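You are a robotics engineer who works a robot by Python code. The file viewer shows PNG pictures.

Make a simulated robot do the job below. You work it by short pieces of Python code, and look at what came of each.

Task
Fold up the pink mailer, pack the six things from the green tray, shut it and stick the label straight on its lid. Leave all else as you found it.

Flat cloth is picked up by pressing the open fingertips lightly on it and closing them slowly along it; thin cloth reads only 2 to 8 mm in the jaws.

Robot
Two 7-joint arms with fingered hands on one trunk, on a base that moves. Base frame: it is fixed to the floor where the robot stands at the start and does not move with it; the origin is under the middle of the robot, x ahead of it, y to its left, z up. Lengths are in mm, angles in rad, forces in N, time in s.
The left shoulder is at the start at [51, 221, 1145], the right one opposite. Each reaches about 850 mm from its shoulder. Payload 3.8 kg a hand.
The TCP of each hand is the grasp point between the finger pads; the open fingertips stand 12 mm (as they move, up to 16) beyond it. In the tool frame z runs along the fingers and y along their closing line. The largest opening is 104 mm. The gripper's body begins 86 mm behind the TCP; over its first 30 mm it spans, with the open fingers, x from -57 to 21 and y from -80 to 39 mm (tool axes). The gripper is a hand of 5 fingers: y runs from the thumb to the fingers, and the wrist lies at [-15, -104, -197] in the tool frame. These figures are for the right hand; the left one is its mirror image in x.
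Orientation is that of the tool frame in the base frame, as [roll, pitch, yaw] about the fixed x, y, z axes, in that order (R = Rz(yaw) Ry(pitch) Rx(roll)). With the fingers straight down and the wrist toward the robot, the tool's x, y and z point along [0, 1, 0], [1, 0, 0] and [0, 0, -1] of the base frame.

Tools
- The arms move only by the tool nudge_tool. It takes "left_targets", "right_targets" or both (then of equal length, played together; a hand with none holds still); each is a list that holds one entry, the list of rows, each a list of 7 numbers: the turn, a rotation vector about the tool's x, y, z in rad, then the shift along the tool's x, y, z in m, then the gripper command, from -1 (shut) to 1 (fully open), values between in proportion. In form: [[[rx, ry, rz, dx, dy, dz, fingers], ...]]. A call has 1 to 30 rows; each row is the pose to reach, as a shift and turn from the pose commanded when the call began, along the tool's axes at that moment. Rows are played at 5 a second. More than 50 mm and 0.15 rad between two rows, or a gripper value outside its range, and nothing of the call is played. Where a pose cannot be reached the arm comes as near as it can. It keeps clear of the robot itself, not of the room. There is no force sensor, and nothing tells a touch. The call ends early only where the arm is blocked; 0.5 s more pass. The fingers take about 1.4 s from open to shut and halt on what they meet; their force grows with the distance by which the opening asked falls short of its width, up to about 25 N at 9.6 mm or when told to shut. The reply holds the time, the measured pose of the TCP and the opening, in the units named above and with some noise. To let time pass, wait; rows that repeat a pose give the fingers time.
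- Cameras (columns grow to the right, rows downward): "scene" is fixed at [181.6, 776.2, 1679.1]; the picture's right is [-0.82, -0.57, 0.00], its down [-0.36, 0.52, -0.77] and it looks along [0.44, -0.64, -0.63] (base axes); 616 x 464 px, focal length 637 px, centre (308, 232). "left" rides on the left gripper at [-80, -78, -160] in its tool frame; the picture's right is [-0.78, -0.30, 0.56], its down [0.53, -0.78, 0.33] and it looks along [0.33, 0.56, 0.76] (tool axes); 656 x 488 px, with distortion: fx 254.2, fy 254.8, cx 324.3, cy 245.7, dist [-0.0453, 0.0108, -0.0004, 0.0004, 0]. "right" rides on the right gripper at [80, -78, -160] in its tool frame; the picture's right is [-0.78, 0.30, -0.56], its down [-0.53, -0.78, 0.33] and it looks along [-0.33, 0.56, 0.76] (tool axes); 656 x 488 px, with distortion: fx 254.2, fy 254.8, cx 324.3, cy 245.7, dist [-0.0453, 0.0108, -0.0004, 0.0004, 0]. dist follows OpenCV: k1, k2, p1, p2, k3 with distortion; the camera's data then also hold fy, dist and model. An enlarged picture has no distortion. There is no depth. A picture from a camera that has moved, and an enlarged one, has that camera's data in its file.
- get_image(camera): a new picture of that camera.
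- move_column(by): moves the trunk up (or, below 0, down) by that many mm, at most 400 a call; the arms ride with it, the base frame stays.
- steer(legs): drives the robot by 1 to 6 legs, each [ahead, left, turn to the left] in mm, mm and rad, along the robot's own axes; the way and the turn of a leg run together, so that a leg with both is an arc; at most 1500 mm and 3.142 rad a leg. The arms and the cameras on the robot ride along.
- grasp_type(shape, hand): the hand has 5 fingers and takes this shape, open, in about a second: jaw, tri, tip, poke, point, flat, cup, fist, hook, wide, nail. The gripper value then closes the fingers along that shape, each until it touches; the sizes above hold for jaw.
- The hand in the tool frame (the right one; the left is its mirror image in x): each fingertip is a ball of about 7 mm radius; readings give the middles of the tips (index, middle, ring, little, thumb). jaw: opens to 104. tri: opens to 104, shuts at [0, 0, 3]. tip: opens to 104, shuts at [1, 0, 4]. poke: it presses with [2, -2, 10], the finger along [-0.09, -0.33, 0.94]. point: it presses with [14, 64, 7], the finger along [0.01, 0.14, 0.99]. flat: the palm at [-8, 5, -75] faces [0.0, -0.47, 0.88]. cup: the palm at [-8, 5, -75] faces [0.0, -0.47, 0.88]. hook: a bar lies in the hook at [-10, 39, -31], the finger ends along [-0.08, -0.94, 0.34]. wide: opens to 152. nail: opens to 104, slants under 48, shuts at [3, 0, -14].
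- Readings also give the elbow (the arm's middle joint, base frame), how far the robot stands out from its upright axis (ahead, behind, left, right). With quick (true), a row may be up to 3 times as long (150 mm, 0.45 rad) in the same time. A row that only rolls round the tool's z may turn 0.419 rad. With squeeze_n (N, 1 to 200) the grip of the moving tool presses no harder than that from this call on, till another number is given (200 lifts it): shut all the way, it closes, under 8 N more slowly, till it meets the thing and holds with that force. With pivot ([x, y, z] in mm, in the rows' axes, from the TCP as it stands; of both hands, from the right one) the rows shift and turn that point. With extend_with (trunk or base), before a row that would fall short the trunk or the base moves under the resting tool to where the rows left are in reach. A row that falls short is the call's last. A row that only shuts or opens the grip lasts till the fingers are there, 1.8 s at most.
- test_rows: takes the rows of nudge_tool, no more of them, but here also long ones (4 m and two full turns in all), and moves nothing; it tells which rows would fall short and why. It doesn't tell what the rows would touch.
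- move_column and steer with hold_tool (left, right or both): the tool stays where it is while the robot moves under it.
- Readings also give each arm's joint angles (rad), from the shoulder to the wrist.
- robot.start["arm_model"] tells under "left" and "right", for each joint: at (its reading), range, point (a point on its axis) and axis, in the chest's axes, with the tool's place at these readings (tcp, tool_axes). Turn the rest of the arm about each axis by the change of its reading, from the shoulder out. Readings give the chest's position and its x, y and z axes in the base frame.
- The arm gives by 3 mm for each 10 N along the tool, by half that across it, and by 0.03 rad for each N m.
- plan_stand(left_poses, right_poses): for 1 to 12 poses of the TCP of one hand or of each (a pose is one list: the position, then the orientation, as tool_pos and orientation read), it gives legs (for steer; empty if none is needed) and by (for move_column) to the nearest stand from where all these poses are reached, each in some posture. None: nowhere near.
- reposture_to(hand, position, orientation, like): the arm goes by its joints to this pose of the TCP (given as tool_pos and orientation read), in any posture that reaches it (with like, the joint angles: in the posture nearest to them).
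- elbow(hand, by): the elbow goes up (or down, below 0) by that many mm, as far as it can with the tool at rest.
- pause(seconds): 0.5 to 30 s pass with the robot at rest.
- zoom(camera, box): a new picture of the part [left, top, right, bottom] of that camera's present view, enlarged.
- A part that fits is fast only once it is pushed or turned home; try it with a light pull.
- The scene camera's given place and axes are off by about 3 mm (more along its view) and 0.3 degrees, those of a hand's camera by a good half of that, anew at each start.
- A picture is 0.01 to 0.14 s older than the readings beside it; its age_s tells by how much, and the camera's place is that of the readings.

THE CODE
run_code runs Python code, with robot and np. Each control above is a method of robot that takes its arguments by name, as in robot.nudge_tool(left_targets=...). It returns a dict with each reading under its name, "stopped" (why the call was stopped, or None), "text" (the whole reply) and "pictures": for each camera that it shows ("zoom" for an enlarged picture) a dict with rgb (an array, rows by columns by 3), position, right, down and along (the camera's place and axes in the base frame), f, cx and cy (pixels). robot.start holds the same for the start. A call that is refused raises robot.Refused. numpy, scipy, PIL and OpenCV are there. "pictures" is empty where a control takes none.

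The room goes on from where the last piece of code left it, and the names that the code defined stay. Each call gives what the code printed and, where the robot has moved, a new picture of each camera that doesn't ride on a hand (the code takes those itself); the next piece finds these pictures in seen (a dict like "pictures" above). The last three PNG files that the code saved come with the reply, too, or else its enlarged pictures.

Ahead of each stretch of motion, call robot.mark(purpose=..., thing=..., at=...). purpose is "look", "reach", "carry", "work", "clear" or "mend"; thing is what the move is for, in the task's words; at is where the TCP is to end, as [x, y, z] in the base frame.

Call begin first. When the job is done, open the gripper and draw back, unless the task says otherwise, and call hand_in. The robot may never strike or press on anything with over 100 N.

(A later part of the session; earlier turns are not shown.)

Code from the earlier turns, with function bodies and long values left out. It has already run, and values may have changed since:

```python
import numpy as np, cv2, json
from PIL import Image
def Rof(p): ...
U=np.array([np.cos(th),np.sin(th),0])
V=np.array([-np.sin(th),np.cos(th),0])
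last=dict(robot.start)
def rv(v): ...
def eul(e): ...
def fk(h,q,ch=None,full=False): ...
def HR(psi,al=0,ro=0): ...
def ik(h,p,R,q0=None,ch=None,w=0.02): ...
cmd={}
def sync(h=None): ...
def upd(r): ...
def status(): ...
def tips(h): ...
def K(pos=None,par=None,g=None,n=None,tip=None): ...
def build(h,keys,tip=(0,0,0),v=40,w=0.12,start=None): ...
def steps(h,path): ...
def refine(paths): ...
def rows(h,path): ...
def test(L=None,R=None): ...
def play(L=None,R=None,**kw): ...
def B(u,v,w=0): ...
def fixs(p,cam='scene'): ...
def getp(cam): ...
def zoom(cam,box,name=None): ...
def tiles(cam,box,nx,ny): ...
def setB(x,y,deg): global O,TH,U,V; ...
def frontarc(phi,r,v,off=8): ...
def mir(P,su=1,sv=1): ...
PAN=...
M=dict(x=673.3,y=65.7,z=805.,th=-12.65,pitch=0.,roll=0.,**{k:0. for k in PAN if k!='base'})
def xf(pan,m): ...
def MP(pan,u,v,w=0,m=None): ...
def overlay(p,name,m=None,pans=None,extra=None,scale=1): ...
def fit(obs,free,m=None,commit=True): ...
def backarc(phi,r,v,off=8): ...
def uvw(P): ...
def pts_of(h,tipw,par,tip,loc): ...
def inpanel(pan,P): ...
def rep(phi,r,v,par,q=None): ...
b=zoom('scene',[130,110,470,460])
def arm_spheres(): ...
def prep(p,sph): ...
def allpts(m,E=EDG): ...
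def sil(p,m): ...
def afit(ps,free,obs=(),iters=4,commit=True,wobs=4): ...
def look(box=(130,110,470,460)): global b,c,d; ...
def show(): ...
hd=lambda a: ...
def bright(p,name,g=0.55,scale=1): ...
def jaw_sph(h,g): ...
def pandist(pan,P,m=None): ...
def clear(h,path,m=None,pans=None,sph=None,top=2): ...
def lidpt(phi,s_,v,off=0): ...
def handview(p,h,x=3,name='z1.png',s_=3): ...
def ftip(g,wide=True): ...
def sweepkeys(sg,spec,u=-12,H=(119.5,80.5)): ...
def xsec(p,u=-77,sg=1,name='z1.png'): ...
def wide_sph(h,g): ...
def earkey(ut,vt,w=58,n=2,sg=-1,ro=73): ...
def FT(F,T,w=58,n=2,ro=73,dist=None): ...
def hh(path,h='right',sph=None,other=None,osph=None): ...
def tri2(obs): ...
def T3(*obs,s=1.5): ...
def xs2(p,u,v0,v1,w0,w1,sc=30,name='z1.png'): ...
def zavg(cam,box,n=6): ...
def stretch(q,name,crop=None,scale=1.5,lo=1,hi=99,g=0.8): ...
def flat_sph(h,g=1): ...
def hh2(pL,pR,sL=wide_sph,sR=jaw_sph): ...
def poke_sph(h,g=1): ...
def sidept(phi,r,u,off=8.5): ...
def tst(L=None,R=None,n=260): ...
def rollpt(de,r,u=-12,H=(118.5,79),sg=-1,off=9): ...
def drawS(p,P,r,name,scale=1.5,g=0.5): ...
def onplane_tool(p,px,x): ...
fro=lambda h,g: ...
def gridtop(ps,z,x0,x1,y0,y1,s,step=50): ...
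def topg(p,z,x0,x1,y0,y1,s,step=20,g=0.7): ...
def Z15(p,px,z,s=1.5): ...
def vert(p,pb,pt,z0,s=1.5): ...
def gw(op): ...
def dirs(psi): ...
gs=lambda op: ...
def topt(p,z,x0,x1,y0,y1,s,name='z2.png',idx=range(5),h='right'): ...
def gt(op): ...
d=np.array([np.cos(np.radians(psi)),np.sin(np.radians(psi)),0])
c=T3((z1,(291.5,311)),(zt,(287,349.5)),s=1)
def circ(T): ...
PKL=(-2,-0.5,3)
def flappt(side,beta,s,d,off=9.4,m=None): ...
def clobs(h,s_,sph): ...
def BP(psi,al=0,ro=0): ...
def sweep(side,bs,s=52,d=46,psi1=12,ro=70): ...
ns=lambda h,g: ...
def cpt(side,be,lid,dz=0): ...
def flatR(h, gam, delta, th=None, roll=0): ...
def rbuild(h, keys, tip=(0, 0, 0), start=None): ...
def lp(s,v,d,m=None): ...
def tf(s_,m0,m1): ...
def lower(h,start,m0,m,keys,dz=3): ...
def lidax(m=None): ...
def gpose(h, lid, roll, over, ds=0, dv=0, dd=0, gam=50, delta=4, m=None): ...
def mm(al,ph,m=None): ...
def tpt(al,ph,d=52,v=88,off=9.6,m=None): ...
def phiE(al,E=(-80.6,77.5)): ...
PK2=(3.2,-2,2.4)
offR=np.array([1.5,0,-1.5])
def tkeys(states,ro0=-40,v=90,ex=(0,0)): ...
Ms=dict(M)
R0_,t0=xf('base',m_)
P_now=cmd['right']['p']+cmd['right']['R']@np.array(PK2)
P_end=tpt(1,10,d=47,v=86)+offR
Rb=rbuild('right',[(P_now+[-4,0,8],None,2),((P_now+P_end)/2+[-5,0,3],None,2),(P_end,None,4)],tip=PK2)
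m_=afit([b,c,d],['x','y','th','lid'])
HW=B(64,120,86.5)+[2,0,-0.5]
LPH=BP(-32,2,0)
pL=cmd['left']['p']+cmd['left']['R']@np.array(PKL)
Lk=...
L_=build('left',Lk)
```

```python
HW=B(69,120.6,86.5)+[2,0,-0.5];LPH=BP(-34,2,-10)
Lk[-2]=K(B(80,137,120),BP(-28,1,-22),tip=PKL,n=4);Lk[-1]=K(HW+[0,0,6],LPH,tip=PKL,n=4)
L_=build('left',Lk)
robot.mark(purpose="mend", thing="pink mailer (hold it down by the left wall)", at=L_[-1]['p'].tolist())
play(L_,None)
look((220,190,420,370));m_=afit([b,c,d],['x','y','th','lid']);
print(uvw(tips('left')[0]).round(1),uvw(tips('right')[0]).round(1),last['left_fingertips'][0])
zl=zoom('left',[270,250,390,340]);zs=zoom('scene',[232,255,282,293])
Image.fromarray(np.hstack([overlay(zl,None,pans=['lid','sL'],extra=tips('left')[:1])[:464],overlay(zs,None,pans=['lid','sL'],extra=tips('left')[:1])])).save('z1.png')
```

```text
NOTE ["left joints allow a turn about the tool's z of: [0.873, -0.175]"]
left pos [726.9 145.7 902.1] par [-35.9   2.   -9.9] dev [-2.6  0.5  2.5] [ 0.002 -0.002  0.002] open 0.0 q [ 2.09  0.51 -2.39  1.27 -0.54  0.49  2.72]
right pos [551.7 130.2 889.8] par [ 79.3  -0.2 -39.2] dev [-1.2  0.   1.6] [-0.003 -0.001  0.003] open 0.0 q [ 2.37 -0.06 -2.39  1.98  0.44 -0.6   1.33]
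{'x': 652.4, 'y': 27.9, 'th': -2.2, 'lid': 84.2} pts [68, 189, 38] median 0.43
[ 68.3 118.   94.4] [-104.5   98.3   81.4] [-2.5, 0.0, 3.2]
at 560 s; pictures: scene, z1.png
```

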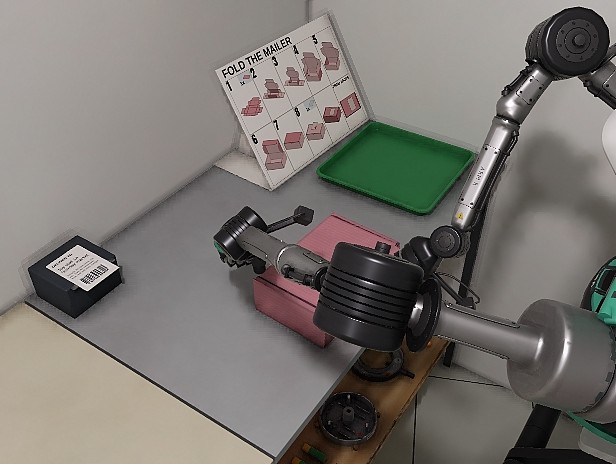

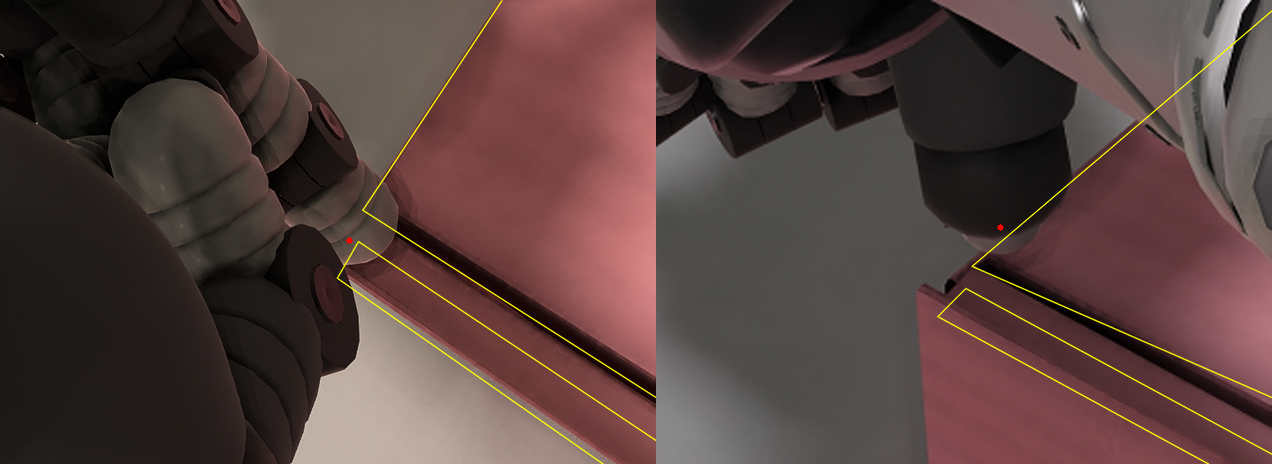

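```python
T0=tips('left')[0]
ex=np.array([[T0[0],T0[1],884.0]]+[B(u,v,79) for u in (60,) for v in (112,116,120,124)])
Image.fromarray(np.hstack([overlay(zl,None,pans=['tuck'],extra=ex)[:464],overlay(zs,None,pans=['tuck'],extra=ex)])).save('z1.png')
```

```text
at 560 s; pictures: z1.png
```

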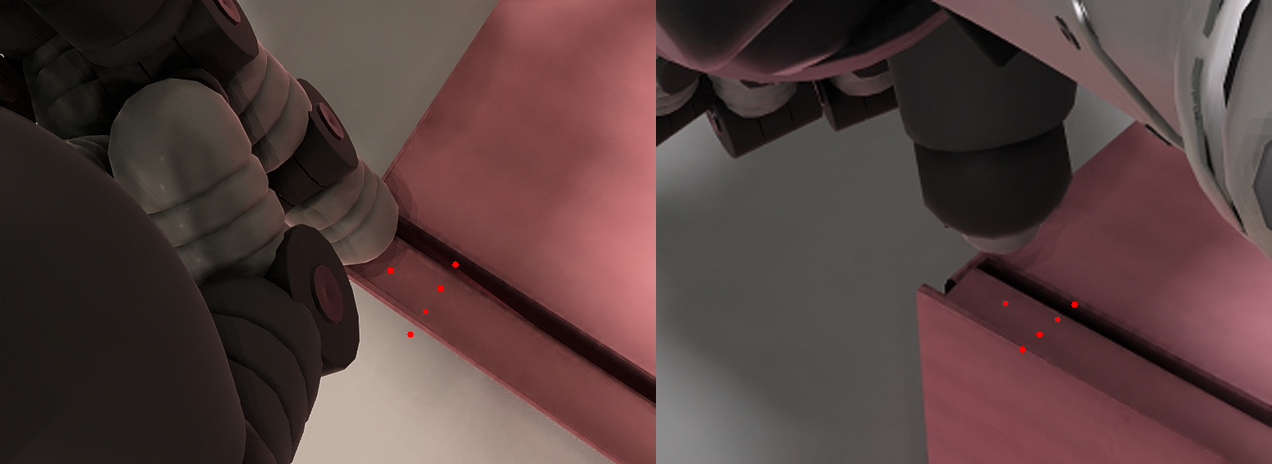

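```python
M.update(y=26.2);setB(M['x'],M['y'],M['th'])
p0=cmd['left']['p'].copy()
play(build('left',[K(p0+[0,0.5,-9],n=2),K(p0+[0,0.5,-20],n=3)]),None)
print(uvw(tips('left')[0]).round(1),last['left_fingertips'][0])
zl=zoom('left',[270,250,390,340]);zs=zoom('scene',[232,255,282,293])
Image.fromarray(np.hstack([zl['rgb'][:464],zs['rgb']])).save('z1.png')
look((220,190,420,370))
m_=afit([c,d],['lid','tuck'],commit=False)
Image.fromarray(np.hstack([overlay(c,None,m=m_,pans=['lid','tuck','front','oL']),overlay(d,None,m=m_,pans=['lid','tuck','front'])])).save('z3.png')
```

```text
NOTE ["left joints allow a turn about the tool's z of: [0.873, -0.175]"]
left pos [730.2 145.1 890.7] par [-35.9   2.8  -9.9] dev [ 0.7 -0.6 11.1] [-0.006 -0.012  0.003] open 0.0 q [ 2.05  0.51 -2.38  1.25 -0.54  0.47  2.69]
right pos [551.2 129.2 889.5] par [ 79.2  -0.1 -39.3] dev [-1.7 -1.   1.3] [-0.002 -0.002  0.002] open 0.0 q [ 2.37 -0.06 -2.39  1.98  0.43 -0.6   1.33]
[ 69.8 120.1  83.3] [-2.8, -2.0, 2.8]
{'lid': 86.5, 'tuck': 22.2} pts [181, 44] median 1.33
at 561 s; pictures: scene, z1.png, z3.png
```

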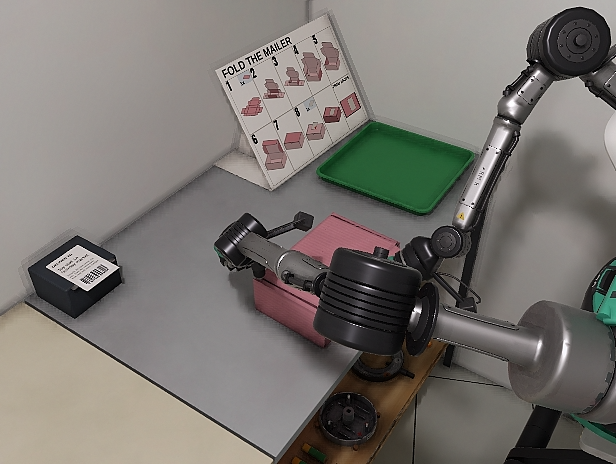

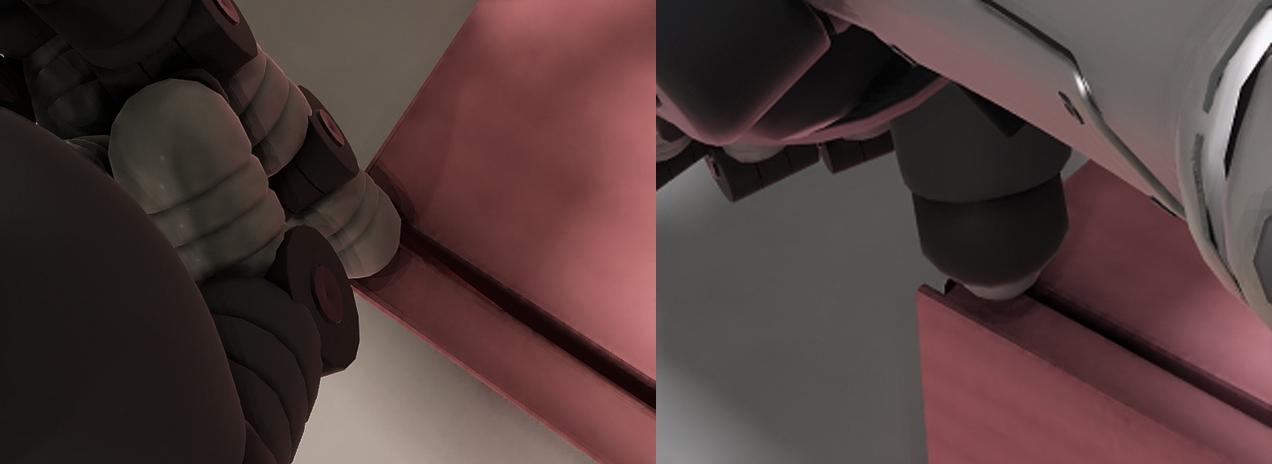

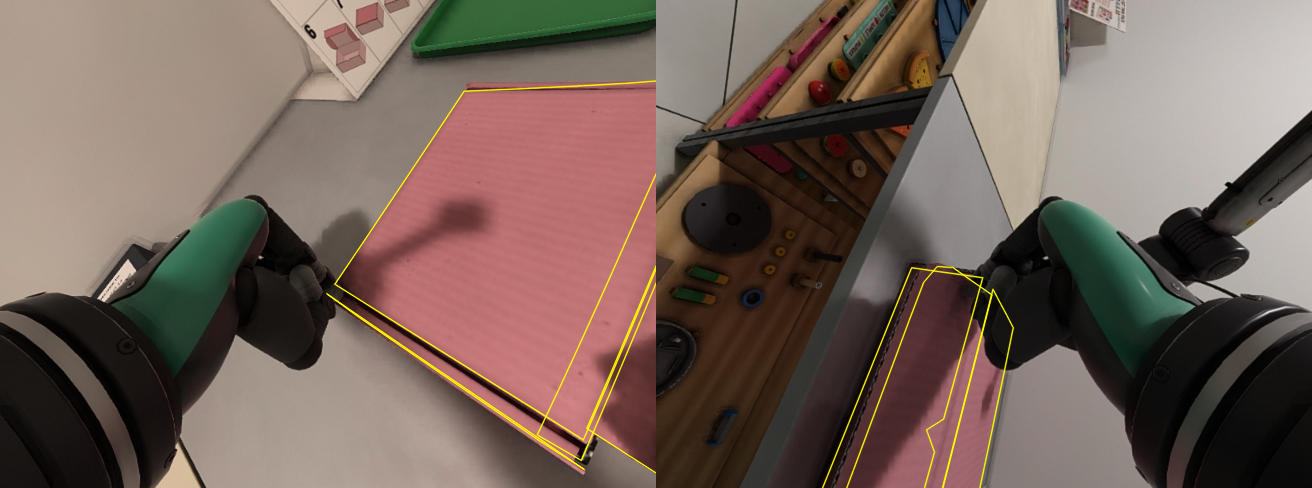

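```python
PK2=(2.6,-1,2.6);offR=np.array([1.5,0,-1.5])
A=[1.3,1.8,2.3,2.9,3.7,4.8,6.2,8,10.5]
st_=[(a,phiE(a)[0]) for a in A]
ks=[K(B(-116,93,81.5)+offR,BP(80,0,-40),tip=PK2,n=1),K(B(-126,88,78.5)+offR,BP(80,0,-40),tip=PK2,n=2)]+tkeys(st_,v=88)
Rd=build('right',ks,tip=PK2)
print(tst(None,Rd))
robot.mark(purpose="work", thing="pink mailer (tuck flap)", at=tpt(27,108).tolist())
play(None,Rd)
M['lid']=81;M['tuck']=78
look((220,190,420,370))
def sh2():
    Image.fromarray(np.hstack([overlay(c,None,pans=['lid','tuck','front','oL']),overlay(d,None,pans=['lid','tuck','front'])])).save('z3.png')
    overlay(b,'z2.png',scale=1.5,extra=np.vstack([tips('left')[:1],tips('right')[:1]]),pans=['lid','tuck','front','oL'])
    print('R',uvw(tips('right')[0]).round(1),'L',uvw(tips('left')[0]).round(1),last['right_fingertips'][0],last['left_fingertips'][0])
sh2();print(uvw(tpt(*st_[-1])).round(1))
```

```text
every row is in reach
NOTE ["right joints allow a turn about the tool's z of: [2.269, -0.524]"]
left pos [729.7 146.  892. ] par [-36.    3.2  -9.6] dev [ 0.2  0.3 12.4] [-0.007 -0.021  0.003] open 0.0 q [ 2.05  0.51 -2.38  1.25 -0.54  0.47  2.69]
right pos [555.3 117.6 866.4] par [ 77.9  -0.  -39.9] dev [-6.5 -1.1  0.9] [0.    0.002 0.001] open 0.0 q [ 2.05  0.17 -2.21  1.97  0.45 -0.78  0.93]
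R [-101.5   86.1   58.5] L [ 76.2 118.3  83.3] [2.4, -1.6, 1.8] [-1.0, 5.2, 4.2]
[-96.1  88.   58.3]
at 564 s; pictures: scene, z3.png, z2.png
```

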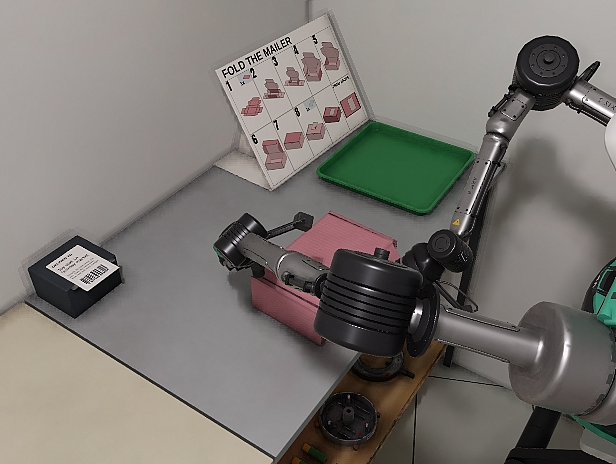

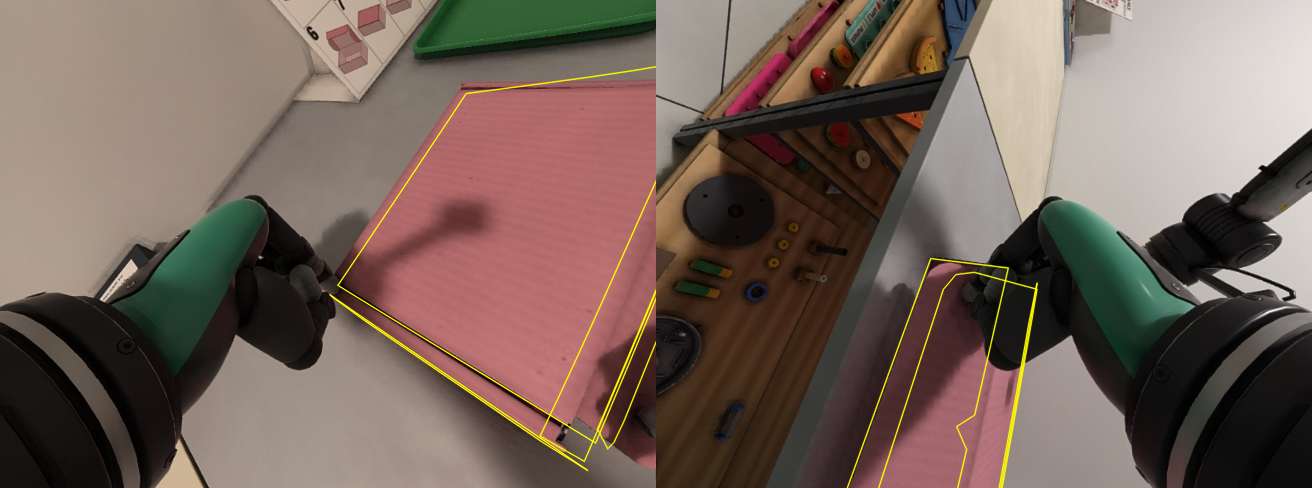

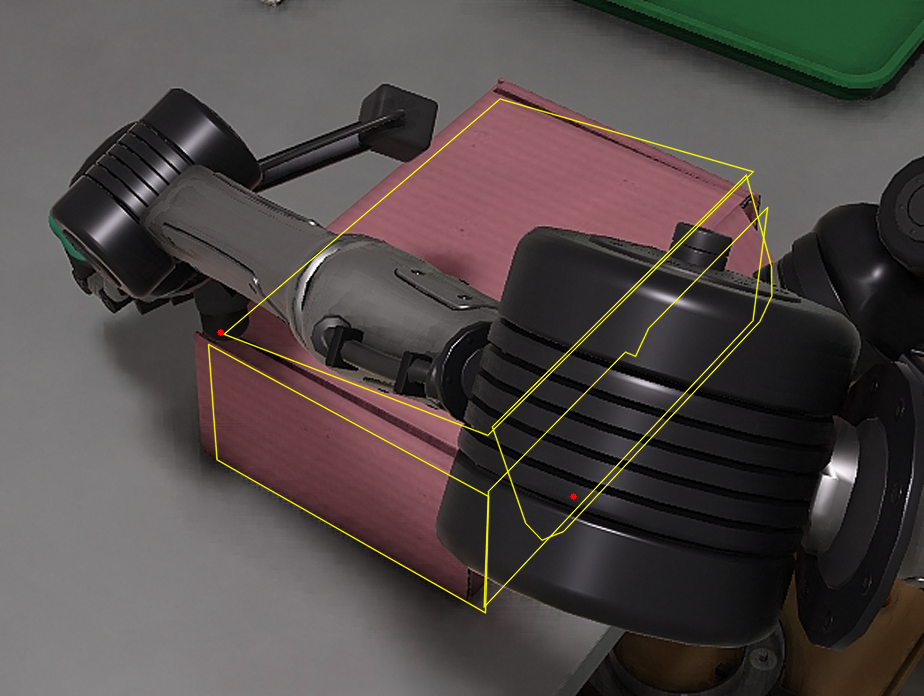

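```python
M.update(x=660,lid=87.5,tuck=50)
zl=zoom('left',[456,340,656,488]);zl2=zoom('left',[420,40,600,174]);zr=zoom('right',[230,230,430,379])
afit([b,c,d],['x','y','th','lid'],iters=5)
m_=afit([c,d],['lid','tuck'],commit=False)
Image.fromarray(np.hstack([overlay(zl,None,pans=['lid','tuck','front','sL']),overlay(zr,None,pans=['lid','tuck','front'])])).save('z1.png')
sh2()
```

```text
{'x': 660.5, 'y': 26.6, 'th': -2.1, 'lid': 84.0} pts [66, 172, 67] median 0.95
{'lid': 83.8, 'tuck': 49.4} pts [185, 65] median 1.1
R [-109.5   85.6   58.5] L [ 68.3 117.6  83.3] [2.4, -1.6, 1.8] [-1.0, 5.2, 4.2]
at 564 s; pictures: z1.png, z3.png, z2.png
```

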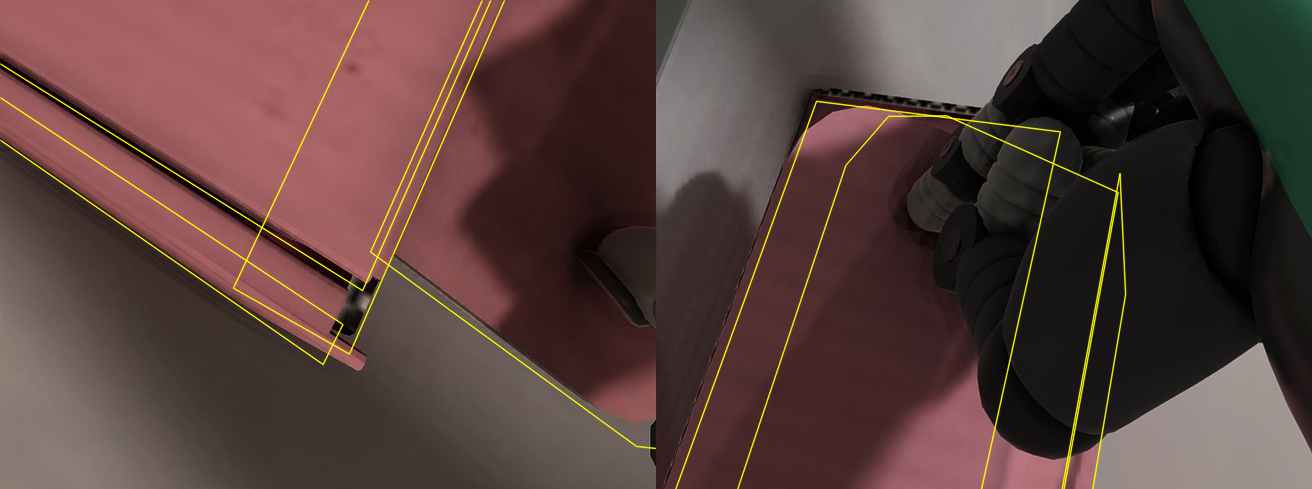

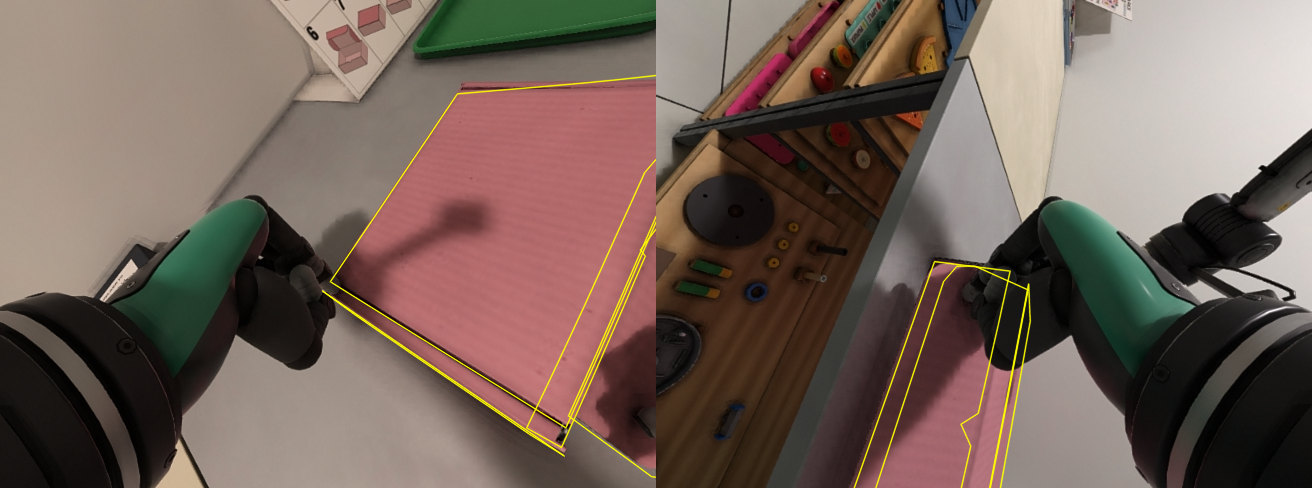

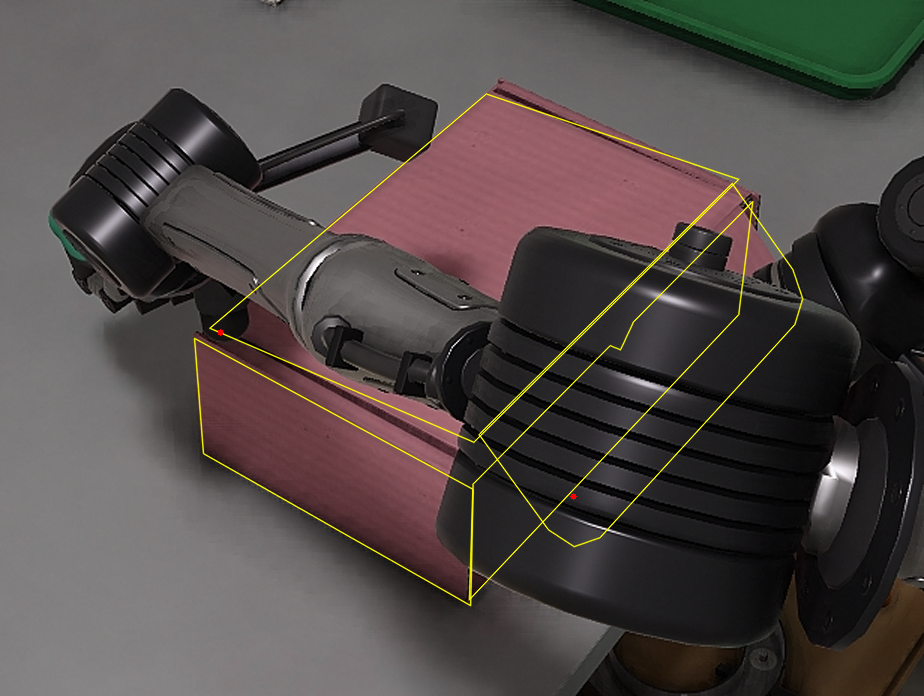

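```python
M.update(x=659.8,y=26.4,th=-2.5);setB(M['x'],M['y'],M['th'])
def tk(states,d=42,v=87,ex=6): return [K(tpt(a,p,d=d,v=v)+offR+ex*U,BP(80,0,-40),tip=PK2,n=1) for a,p in states]
st_=[(4,58),(5.3,65),(7,71),(9,76),(11.5,81),(14.5,85)]
print([uvw(tpt(a,p,d=42)).round().tolist() for a,p in st_], uvw(cmd['right']['p']+cmd['right']['R']@np.array(PK2)).round())
Rd=build('right',[K(n=2)]+tk(st_),tip=PK2)
Ld=build('left',[K(cmd['left']['p']+[0,0,-3.5],n=2)])
play(Ld,Rd)
M['lid']=77;M['tuck']=83
look((220,190,420,370));afit([b,c,d],['x','y','th','lid']);sh2()
```

```text
[[-106.0, 88.0, 59.0], [-102.0, 88.0, 59.0], [-99.0, 88.0, 62.0], [-97.0, 88.0, 66.0], [-94.0, 88.0, 71.0], [-92.0, 88.0, 79.0]] [-102.   87.   57.]
NOTE ["left joints allow a turn about the tool's z of: [0.873, -0.175]", "right joints allow a turn about the tool's z of: [1.745, -0.349]"]
left pos [730.2 145.6 890.5] par [-35.9   3.3  -9.8] dev [ 0.7 -0.1 14.4] [-0.01  -0.02   0.004] open 0.0 q [ 2.04  0.51 -2.37  1.25 -0.54  0.46  2.69]
right pos [573.3 117.7 888.7] par [ 77.8   0.1 -39.9] dev [-6.9 -0.3  2.7] [0.002 0.001 0.006] open 0.0 q [ 2.    0.25 -2.11  1.94  0.55 -0.77  0.74]
{'x': 661.4, 'y': 26.2, 'th': -2.2, 'lid': 85.1} pts [72, 192, 89] median 1.04
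R [-90.5  90.2  79.7] L [ 60.6 120.6  83.7] [2.0, 2.2, 3.5] [-2.7, -2.4, 2.2]
at 566 s; pictures: scene, z3.png, z2.png
```

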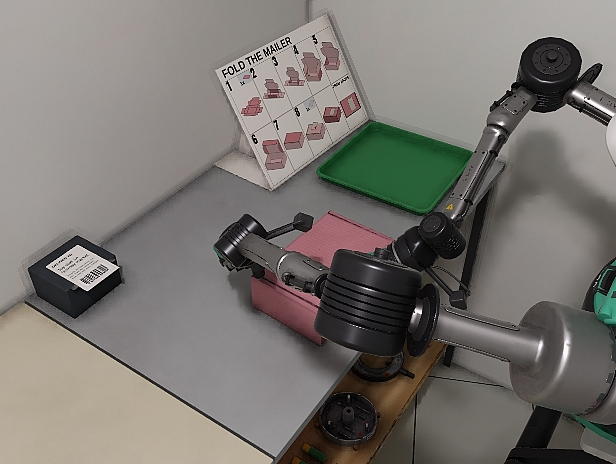

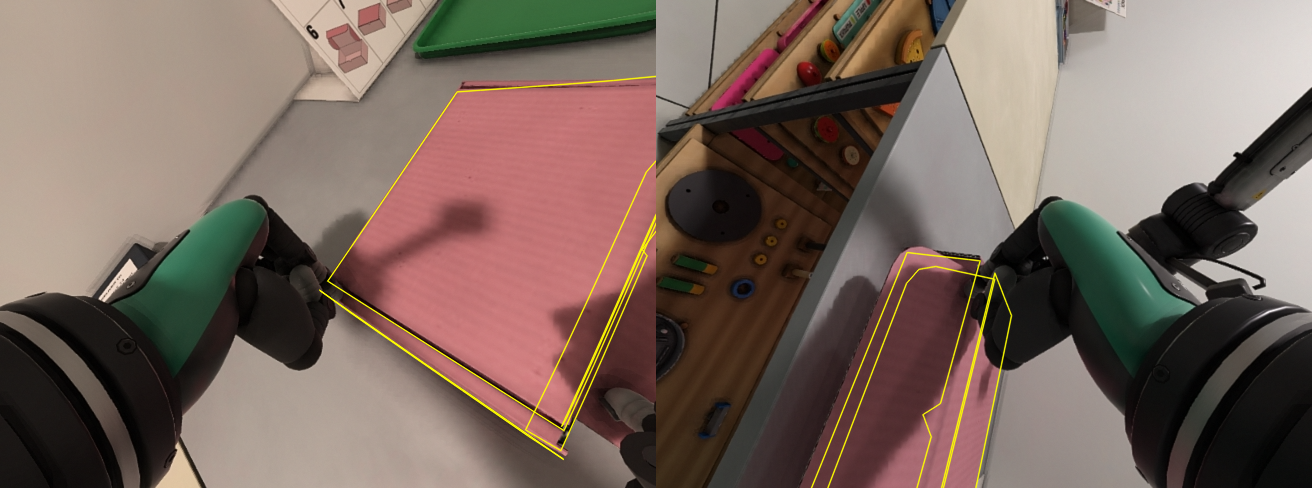

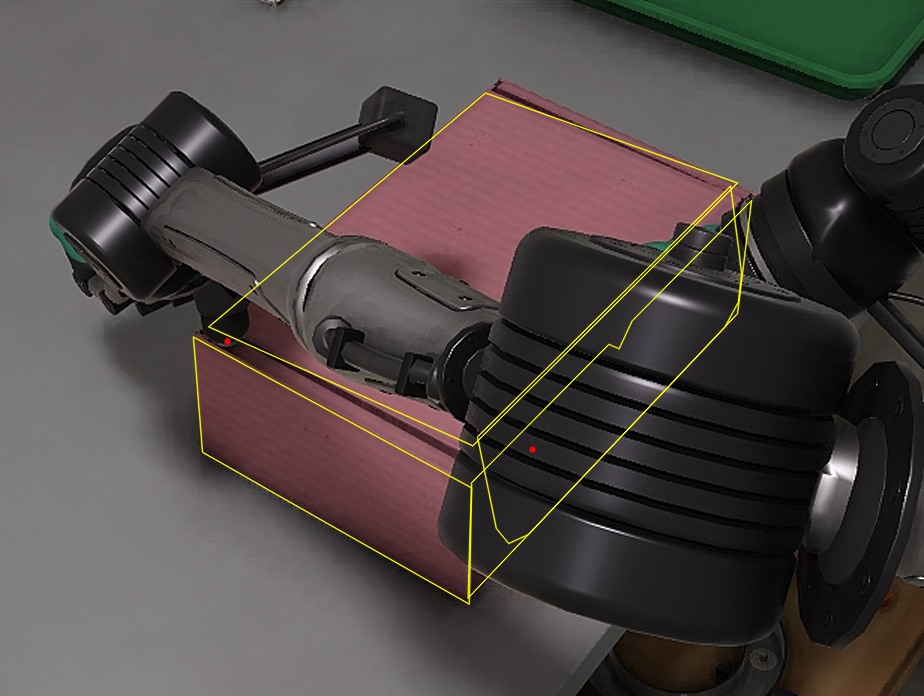

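```python
M.update(x=660.6,y=26.3,th=-2.4);setB(M['x'],M['y'],M['th'])
Rk=[K(B(-93,88,92),BP(80,0,-39),tip=PK2,n=2),K(B(-90,84,135),BP(82,0,-30),tip=PK2,n=3),K(B(-108,76,195),BP(85,0,-16),tip=PK2,n=4)]
R_=build('right',Rk)
print(tst(None,R_))
hh2([cmd['left']]*len(R_),R_,poke_sph,poke_sph)
```

```text
every row is in reach
0 55 cam f3kn | 1 51 cam f3kn | 2 41 cam f3kn | 3 28 cam f3kn | 4 18 cam f3kn | 5 14 cam f3kn | 6 11 cam f3mid | 7 13 cam f3mid | 8 19 cam f3mid |
at 566 s; pictures: scene
```

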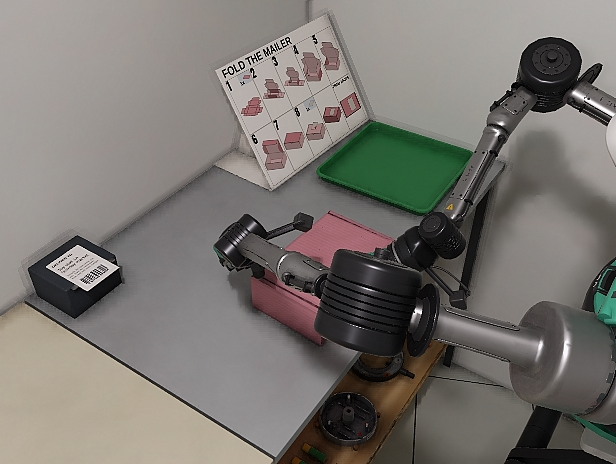

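```python
status()
print(M)
```

```text
left pos [730.2 145.6 890.5] par [-35.9   3.3  -9.8] dev [ 0.7 -0.1 14.4] [-0.01  -0.02   0.004] open 0.0 q [ 2.04  0.51 -2.37  1.25 -0.54  0.46  2.69]
right pos [573.3 117.7 888.7] par [ 77.8   0.1 -39.9] dev [-6.9 -0.3  2.7] [0.002 0.001 0.006] open 0.0 q [ 2.    0.25 -2.11  1.94  0.55 -0.77  0.74]
{'x': 660.6, 'y': 26.3, 'z': 805, 'th': -2.4, 'pitch': 0, 'roll': 0, 'front': 89.5, 'back': 89.5, 'lid': 85.09269974287639, 'tuck': 83, 'efL': 90, 'ebL': 90, 'flL': 88, 'oL': 90, 'sL': 83, 'iL': 97, 'efR': 90, 'ebR': 90, 'flR': 88, 'oR': 90, 'sR': 84, 'iR': 96}
at 566 s; pictures: none, as the robot has not moved
```

```python
look(); 
```

```text
at 566 s; pictures: 1348_zoom.png
```

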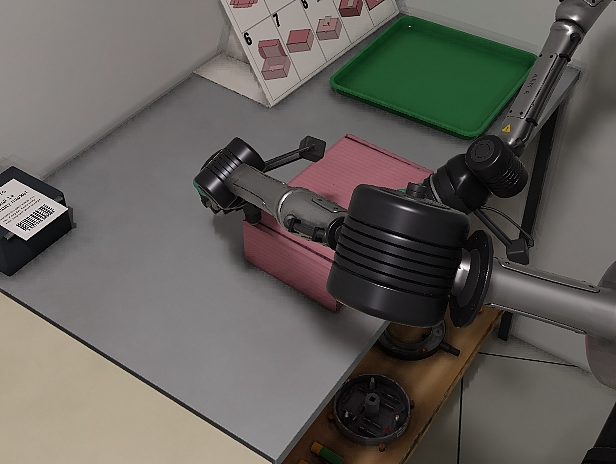

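```python
M['lid']=87;M['tuck']=50
sh2()
print(PAN['tuck'],PAN['lid'],PAN['flL'],PAN['front'])
print(uvw(c['position']),uvw(d['position']))
Image.fromarray(np.hstack([c['rgb'],d['rgb']])).save('z1.png')
```

```text
R [-90.   89.7  79.7] L [ 61.  120.8  83.7] [2.0, 2.2, 3.5] [-2.7, -2.4, 2.2]
('lid', (311, 0), (0, -1), [(311, -107.5), (364, -107.5), (378, -101.5), (384, -87), (384, 87), (378, 101.5), (364, 107.5), (311, 107.5)]) ('back', (157, 0), (0, -1), [(157, -112.5), (311, -112.5), (311, 112.5), (157, 112.5)]) ('lid', (0, 112.5), (1, 0), [(160, 112.5), (162, 125), (168, 137), (176, 147), (200, 167), (224, 180.5), (282, 180.5), (305, 112.5)]) ('base', (-79, 0), (0, 1), [(-79, -120), (-156.5, -120), (-156.5, -10), (-146, 0), (-156.5, 10), (-156.5, 120), (-79, 120)])
[-35.72  123.913 253.   ] [-265.537   38.314  156.5  ]
at 566 s; pictures: z3.png, z2.png, z1.png
```

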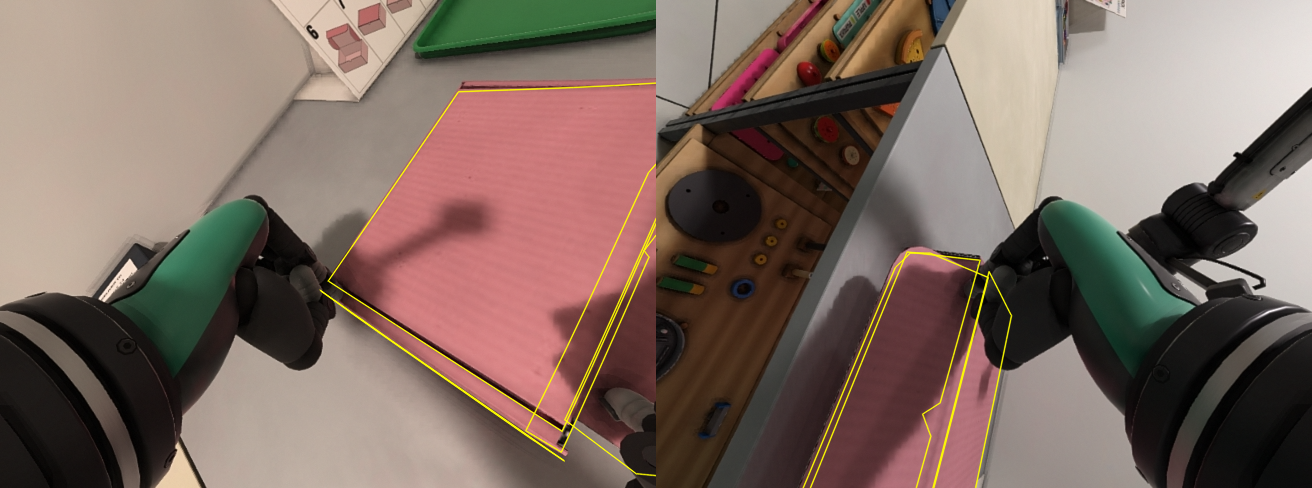

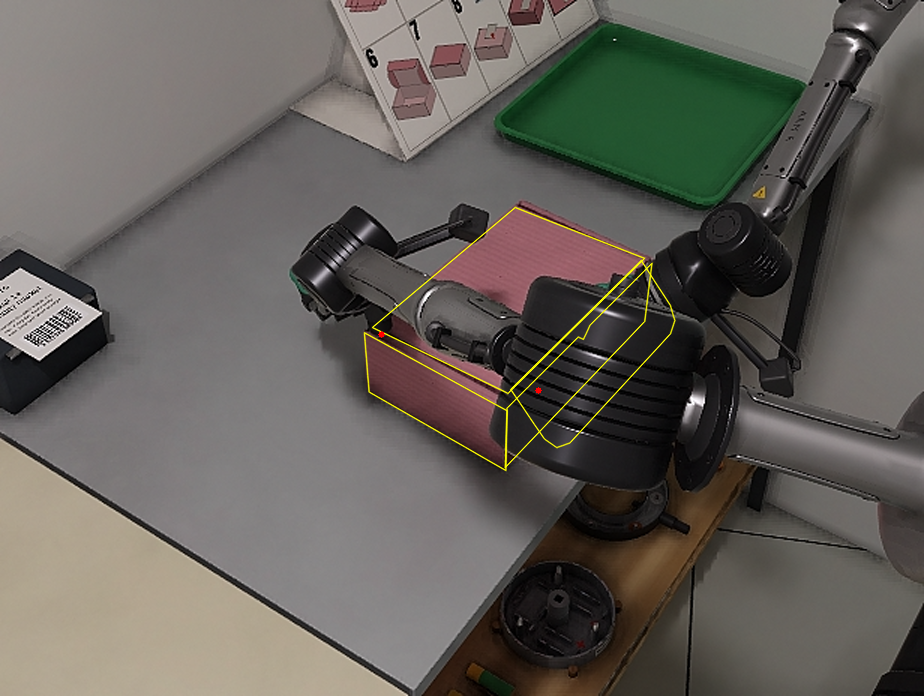

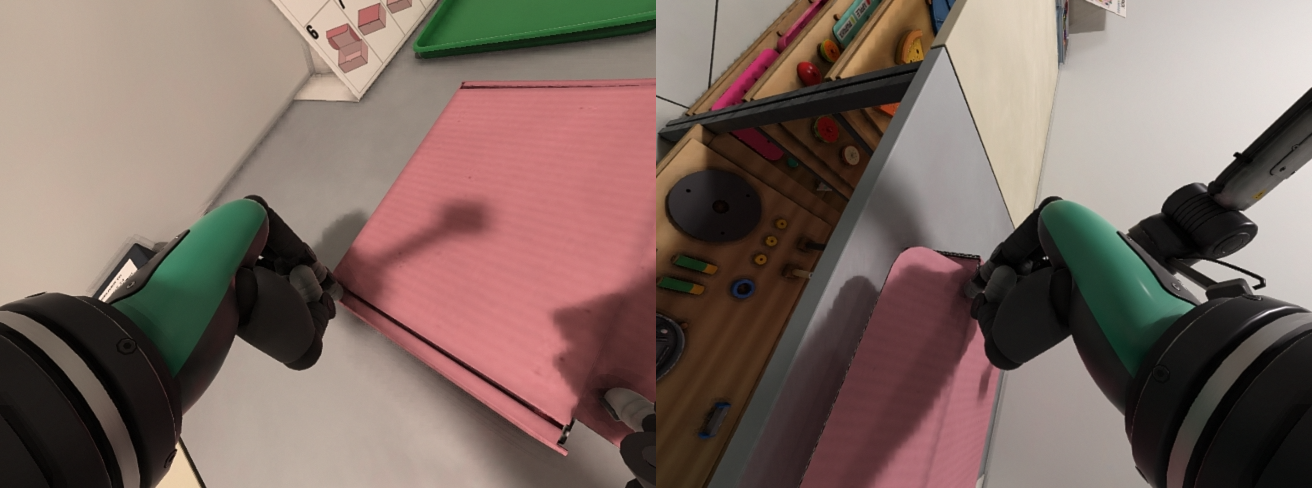

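```python
def RT(psi,t): return rv(-V*np.radians(t))@HR(psi+M['th'])
for al,ph in [(20,27),(25,27),(33,27),(33,50),(33,70),(33,90),(33,103),(30,105),(27,103),(24,103)]:
    print(al,ph,uvw(MP('tuck',311,0,0,mm(al,ph))).round(1),uvw(MP('tuck',384,0,0,mm(al,ph))).round(1))
print(last['left_elbow'],last['right_elbow'],[k for k in last])
```

```text
20 27 [-64.9   0.  128.7] [-137.4    0.   119.8]
25 27 [-59.9   0.  141.1] [-132.8    0.   138.5]
33 27 [-49.6  -0.  159.9] [-122.2    0.   167.5]
33 50 [-49.2   0.  159.9] [-119.    -0.   138.6]
33 70 [-48.9  -0.  160.1] [-107.2    0.   116.1]
33 90 [-48.6  -0.  160.3] [-88.4   0.   99.1]
33 103 [-48.5  -0.  160.5] [-73.5  -0.   91.9]
30 105 [-52.7   0.  153.7] [-71.6   0.   83.2]
27 103 [-56.6  -0.  146.7] [-74.2  -0.   75.8]
24 103 [-60.   -0.  139.4] [-74.   -0.   67.8]
[392.8, 369.6, 1210.2] [413.3, -246.0, 1210.4] ['stopped', 'text', 'clock', 'left_tool_pos', 'left_orientation', 'left_opening', 'left_shape', 'left_fingertips', 'left_joint angles', 'left_elbow', 'right_tool_pos', 'right_orientation', 'right_opening', 'right_shape', 'right_fingertips', 'right_joint angles', 'right_elbow', 'trunk travel left (down, up)', 'robot x, y, heading', 'stands out', 'chest position', 'chest axes', 'pictures', 'arm_model', "left joints allow a turn about the tool's z of", "right joints allow a turn about the tool's z of", 'taken']
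at 566 s; pictures: none, as the robot has not moved
```

```python
def armsph(h,q,p,R_):
    sx=1 if h=='right' else -1
    _,_,pts,_=fk(h,q,full=True);T=lambda a:p+R_@(np.array(a,float)*[sx,1,1]);out=[];nm=[]
    segs=[('upper',pts[1],pts[3],62),('elbow',pts[3],pts[3],72),('fore',pts[3],pts[5],42),('wrist',pts[5],pts[5],58),('body',pts[5],T((-15,-45,-115)),42),('cam',T((80,-78,-160)),T((80,-78,-160)),26),('boom',T((80,-78,-160)),T((20,-80,-170)),14),('hand',T((-15,-20,-100)),T((-15,15,-60)),38)]
    for n_,a,b_,r in segs:
        n=int(np.linalg.norm(a-b_)/(0.5*r))+1
        for t in np.linspace(0,1,n+1): out.append(np.r_[a+(b_-a)*t,r]);nm.append(n_)
    return np.array(out),nm
def armchk(path,h='right',other=None):
    o='left' if h=='right' else 'right'
    A,na=armsph(o,last[o+'_joint angles'],np.array(last[o+'_tool_pos']),eul(last[o+'_orientation']));q=None
    for i,s in enumerate(path):
        q,e,er=ik(h,s['p'],s['R'],q);Bq,nb=armsph(h,q,s['p'],s['R'])
        D=np.linalg.norm(A[:,None,:3]-Bq[None,:,:3],axis=2)-A[:,3][:,None]-Bq[:,3][None];i_,j_=np.unravel_index(D.argmin(),D.shape)
        print(i,round(e,1),q.round(2),round(D.min()),na[i_],nb[j_],'elb',fk(h,q,full=True)[2][3].round())
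for psi in (25,40):
    R_=rbuild('right',[(B(-93,86,92),RT(80,40),2),(B(-103,76,135),RT(72,38),3),(B(-128,66,180),RT(psi+20,25),4),(B(-160,66,178),RT(psi,8),4),(B(-135,66,135),RT(psi,8),3),(B(-110,66,106),RT(psi,22),3),(B(-75,66,88),RT(psi,40),3)],tip=PK2)
    armchk(R_[::2]);print(tst(None,R_))
```

```text
0 0.0 [ 1.96  0.31 -2.1   1.96  0.43 -0.73  0.78] 71 cam hand elb [ 410. -263. 1201.]
1 0.0 [ 1.98  0.38 -2.07  2.02  0.42 -0.72  0.81] 60 cam hand elb [ 404. -282. 1205.]
2 0.0 [ 2.01  0.43 -2.01  2.1   0.47 -0.81  0.88] 47 cam hand elb [ 398. -295. 1214.]
3 0.0 [ 2.02  0.46 -1.92  2.16  0.56 -0.94  1.03] 43 cam hand elb [ 393. -303. 1219.]
4 0.0 [ 2.01  0.46 -1.84  2.18  0.68 -1.1   1.22] 50 cam hand elb [ 394. -302. 1219.]
5 0.0 [ 2.    0.41 -1.76  2.16  0.85 -1.25  1.38] 60 cam hand elb [ 399. -289. 1218.]
6 0.0 [ 1.98  0.39 -1.71  2.13  0.98 -1.32  1.46] 67 cam hand elb [ 402. -282. 1216.]
7 0.0 [ 1.94  0.38 -1.77  2.09  0.91 -1.27  1.46] 59 cam hand elb [ 405. -280. 1202.]
8 0.0 [ 1.89  0.37 -1.83  2.05  0.79 -1.23  1.49] 59 cam hand elb [ 409. -277. 1188.]
9 0.0 [ 1.85  0.33 -1.93  2.07  0.48 -1.3   1.61] 66 cam hand elb [ 413. -266. 1173.]
10 0.0 [ 1.8   0.28 -2.04  2.03  0.2  -1.38  1.71] 72 cam hand elb [ 418. -252. 1158.]
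every row is in reach
0 0.0 [ 1.96  0.31 -2.1   1.96  0.43 -0.73  0.78] 71 cam hand elb [ 410. -263. 1201.]
1 0.0 [ 1.97  0.38 -2.06  2.02  0.41 -0.73  0.81] 60 cam hand elb [ 404. -282. 1204.]
2 0.0 [ 2.01  0.43 -2.01  2.1   0.47 -0.81  0.88] 47 cam hand elb [ 398. -295. 1214.]
3 0.0 [ 2.07  0.47 -1.96  2.14  0.63 -0.83  0.9 ] 43 cam hand elb [ 389. -306. 1231.]
4 0.0 [ 2.11  0.49 -1.9   2.15  0.82 -0.86  0.94] 47 cam hand elb [ 383. -311. 1240.]
5 0.0 [ 2.1   0.47 -1.84  2.14  0.97 -0.97  1.1 ] 56 cam hand elb [ 386. -304. 1241.]
6 0.0 [ 2.09  0.45 -1.81  2.13  1.07 -1.05  1.22] 62 cam hand elb [ 388. -299. 1240.]
7 0.0 [ 2.04  0.44 -1.86  2.09  0.99 -1.01  1.22] 55 cam hand elb [ 394. -296. 1225.]
8 0.0 [ 1.98  0.42 -1.91  2.05  0.86 -0.98  1.26] 54 cam hand elb [ 400. -292. 1209.]
9 0.0 [ 1.91  0.39 -1.97  2.08  0.51 -1.07  1.39] 62 cam hand elb [ 406. -285. 1188.]
10 0.0 [ 1.84  0.35 -2.04  2.05  0.2  -1.16  1.48] 67 cam hand elb [ 412. -275. 1167.]
every row is in reach
at 566 s; pictures: scene
```

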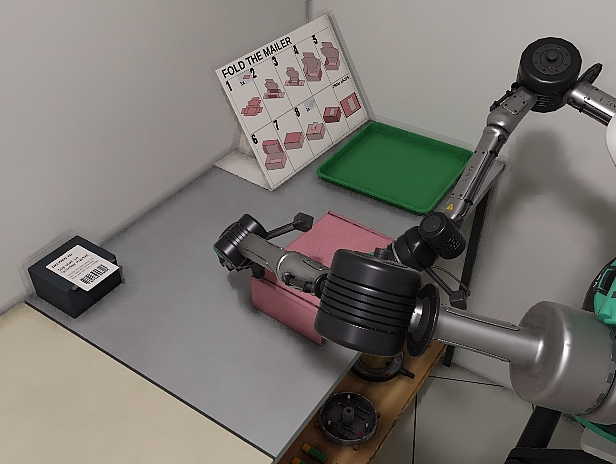

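```python
robot.mark(purpose='reach',thing='front tuck of the pink mailer',at=B(-150,66,170).round().tolist())
R_=rbuild('right',[(B(-93,86,92),RT(80,40),2),(B(-104,76,135),RT(70,37),3),(B(-130,68,176),RT(48,24),4)],tip=PK2)
play(None,R_)
look(); m=afit([b,c,d],['lid','tuck'],commit=False)
M['lid']=62;M['tuck']=27
m=afit([b,c,d],['lid','tuck'],iters=5); sh2()
```

```text
NOTE ["right joints allow a turn about the tool's z of: [2.094, -3.665]"]
left pos [729.4 144.6 891.4] par [-35.9   3.1  -9.9] dev [-0.1 -1.1 15.3] [-0.01  -0.016  0.004] open 0.0 q [ 2.03  0.51 -2.37  1.24 -0.54  0.47  2.68]
right pos [533.6  97.6 986.3] par [ 43.   16.6 -17.9] dev [-1.2 -1.   1.9] [-0.004 -0.005  0.001] open 0.0 q [ 2.01  0.47 -1.84  2.18  0.7  -1.06  1.16]
{'lid': 89.8, 'tuck': 25.1} pts [65, 155, 94] median 1.67
{'lid': 84.5, 'tuck': 37.6} pts [64, 149, 99] median 1.62
R [-131.    68.   177.1] L [ 60.9 119.5  83.8] [3.4, -0.3, 3.4] [-2.4, -1.7, 3.0]
at 569 s; pictures: scene, z3.png, z2.png
```

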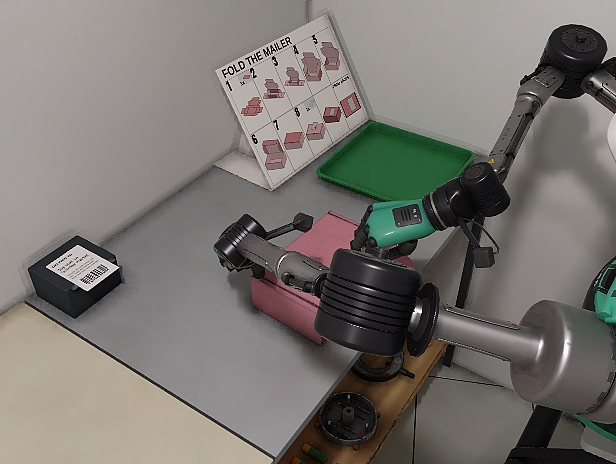

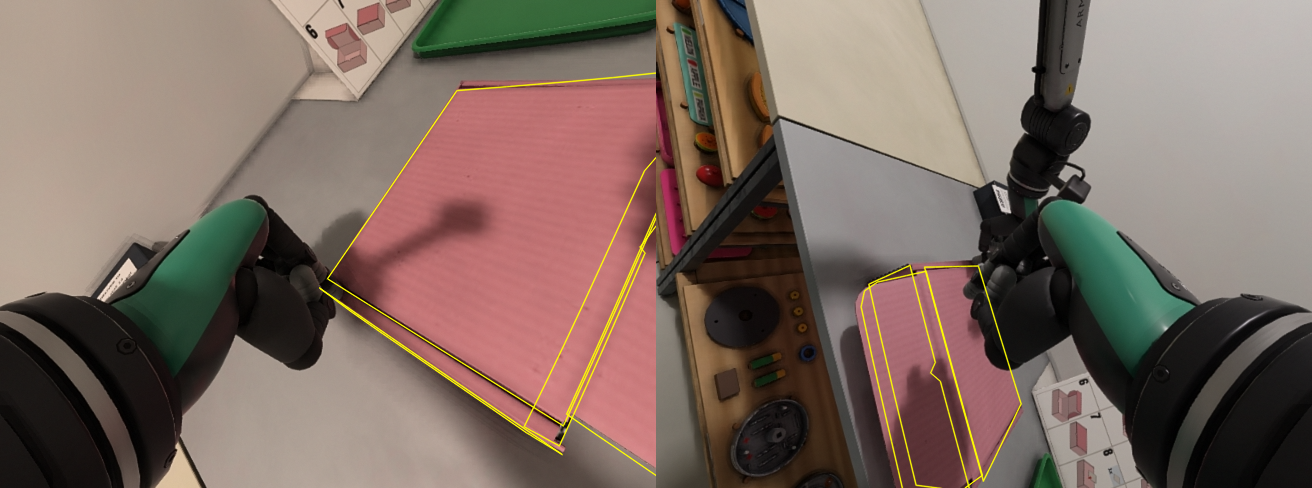

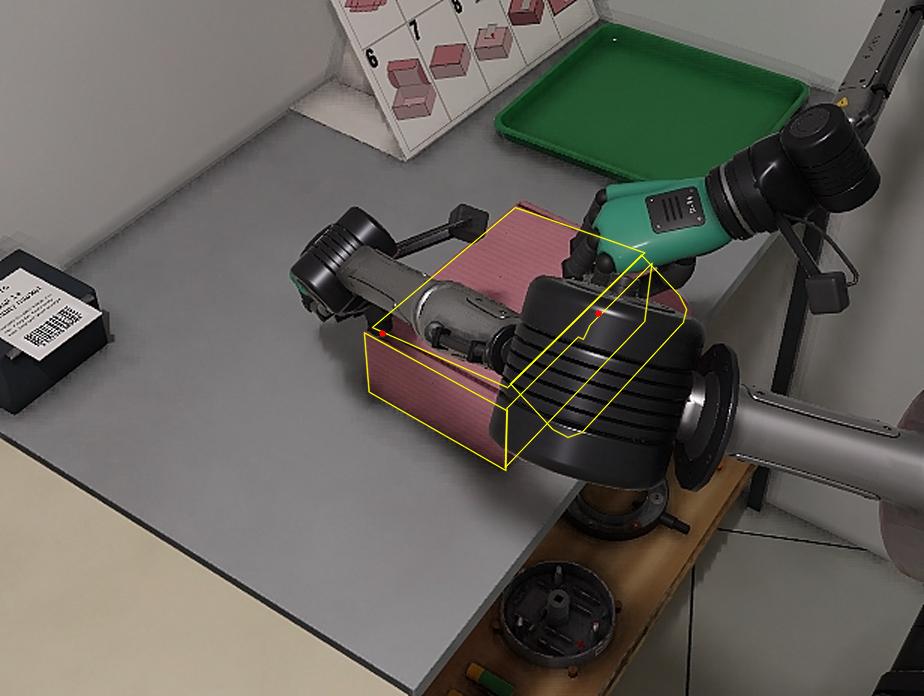

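```python
e1=zoom('left',(270,230,390,320));e2=zoom('right',(170,220,370,370));e3=zoom('left',(470,340,656,488))
Image.fromarray(bright(e1['rgb']) if True else e1['rgb']).save('z1.png')
overlay(e2,'z2.png',pans=['tuck','lid','front']);overlay(e3,'z3.png',pans=['tuck','lid','front'])
```

```text
Traceback (most recent call last):
  File "code358", line 2, in <module>
    Image.fromarray(bright(e1['rgb']) if True else e1['rgb']).save('z1.png')
                    ~~~~~~^^^^^^^^^^^
TypeError: bright() missing 1 required positional argument: 'name'
at 569 s; pictures: 1359_zoom.png, 1360_zoom.png, 1361_zoom.png
```

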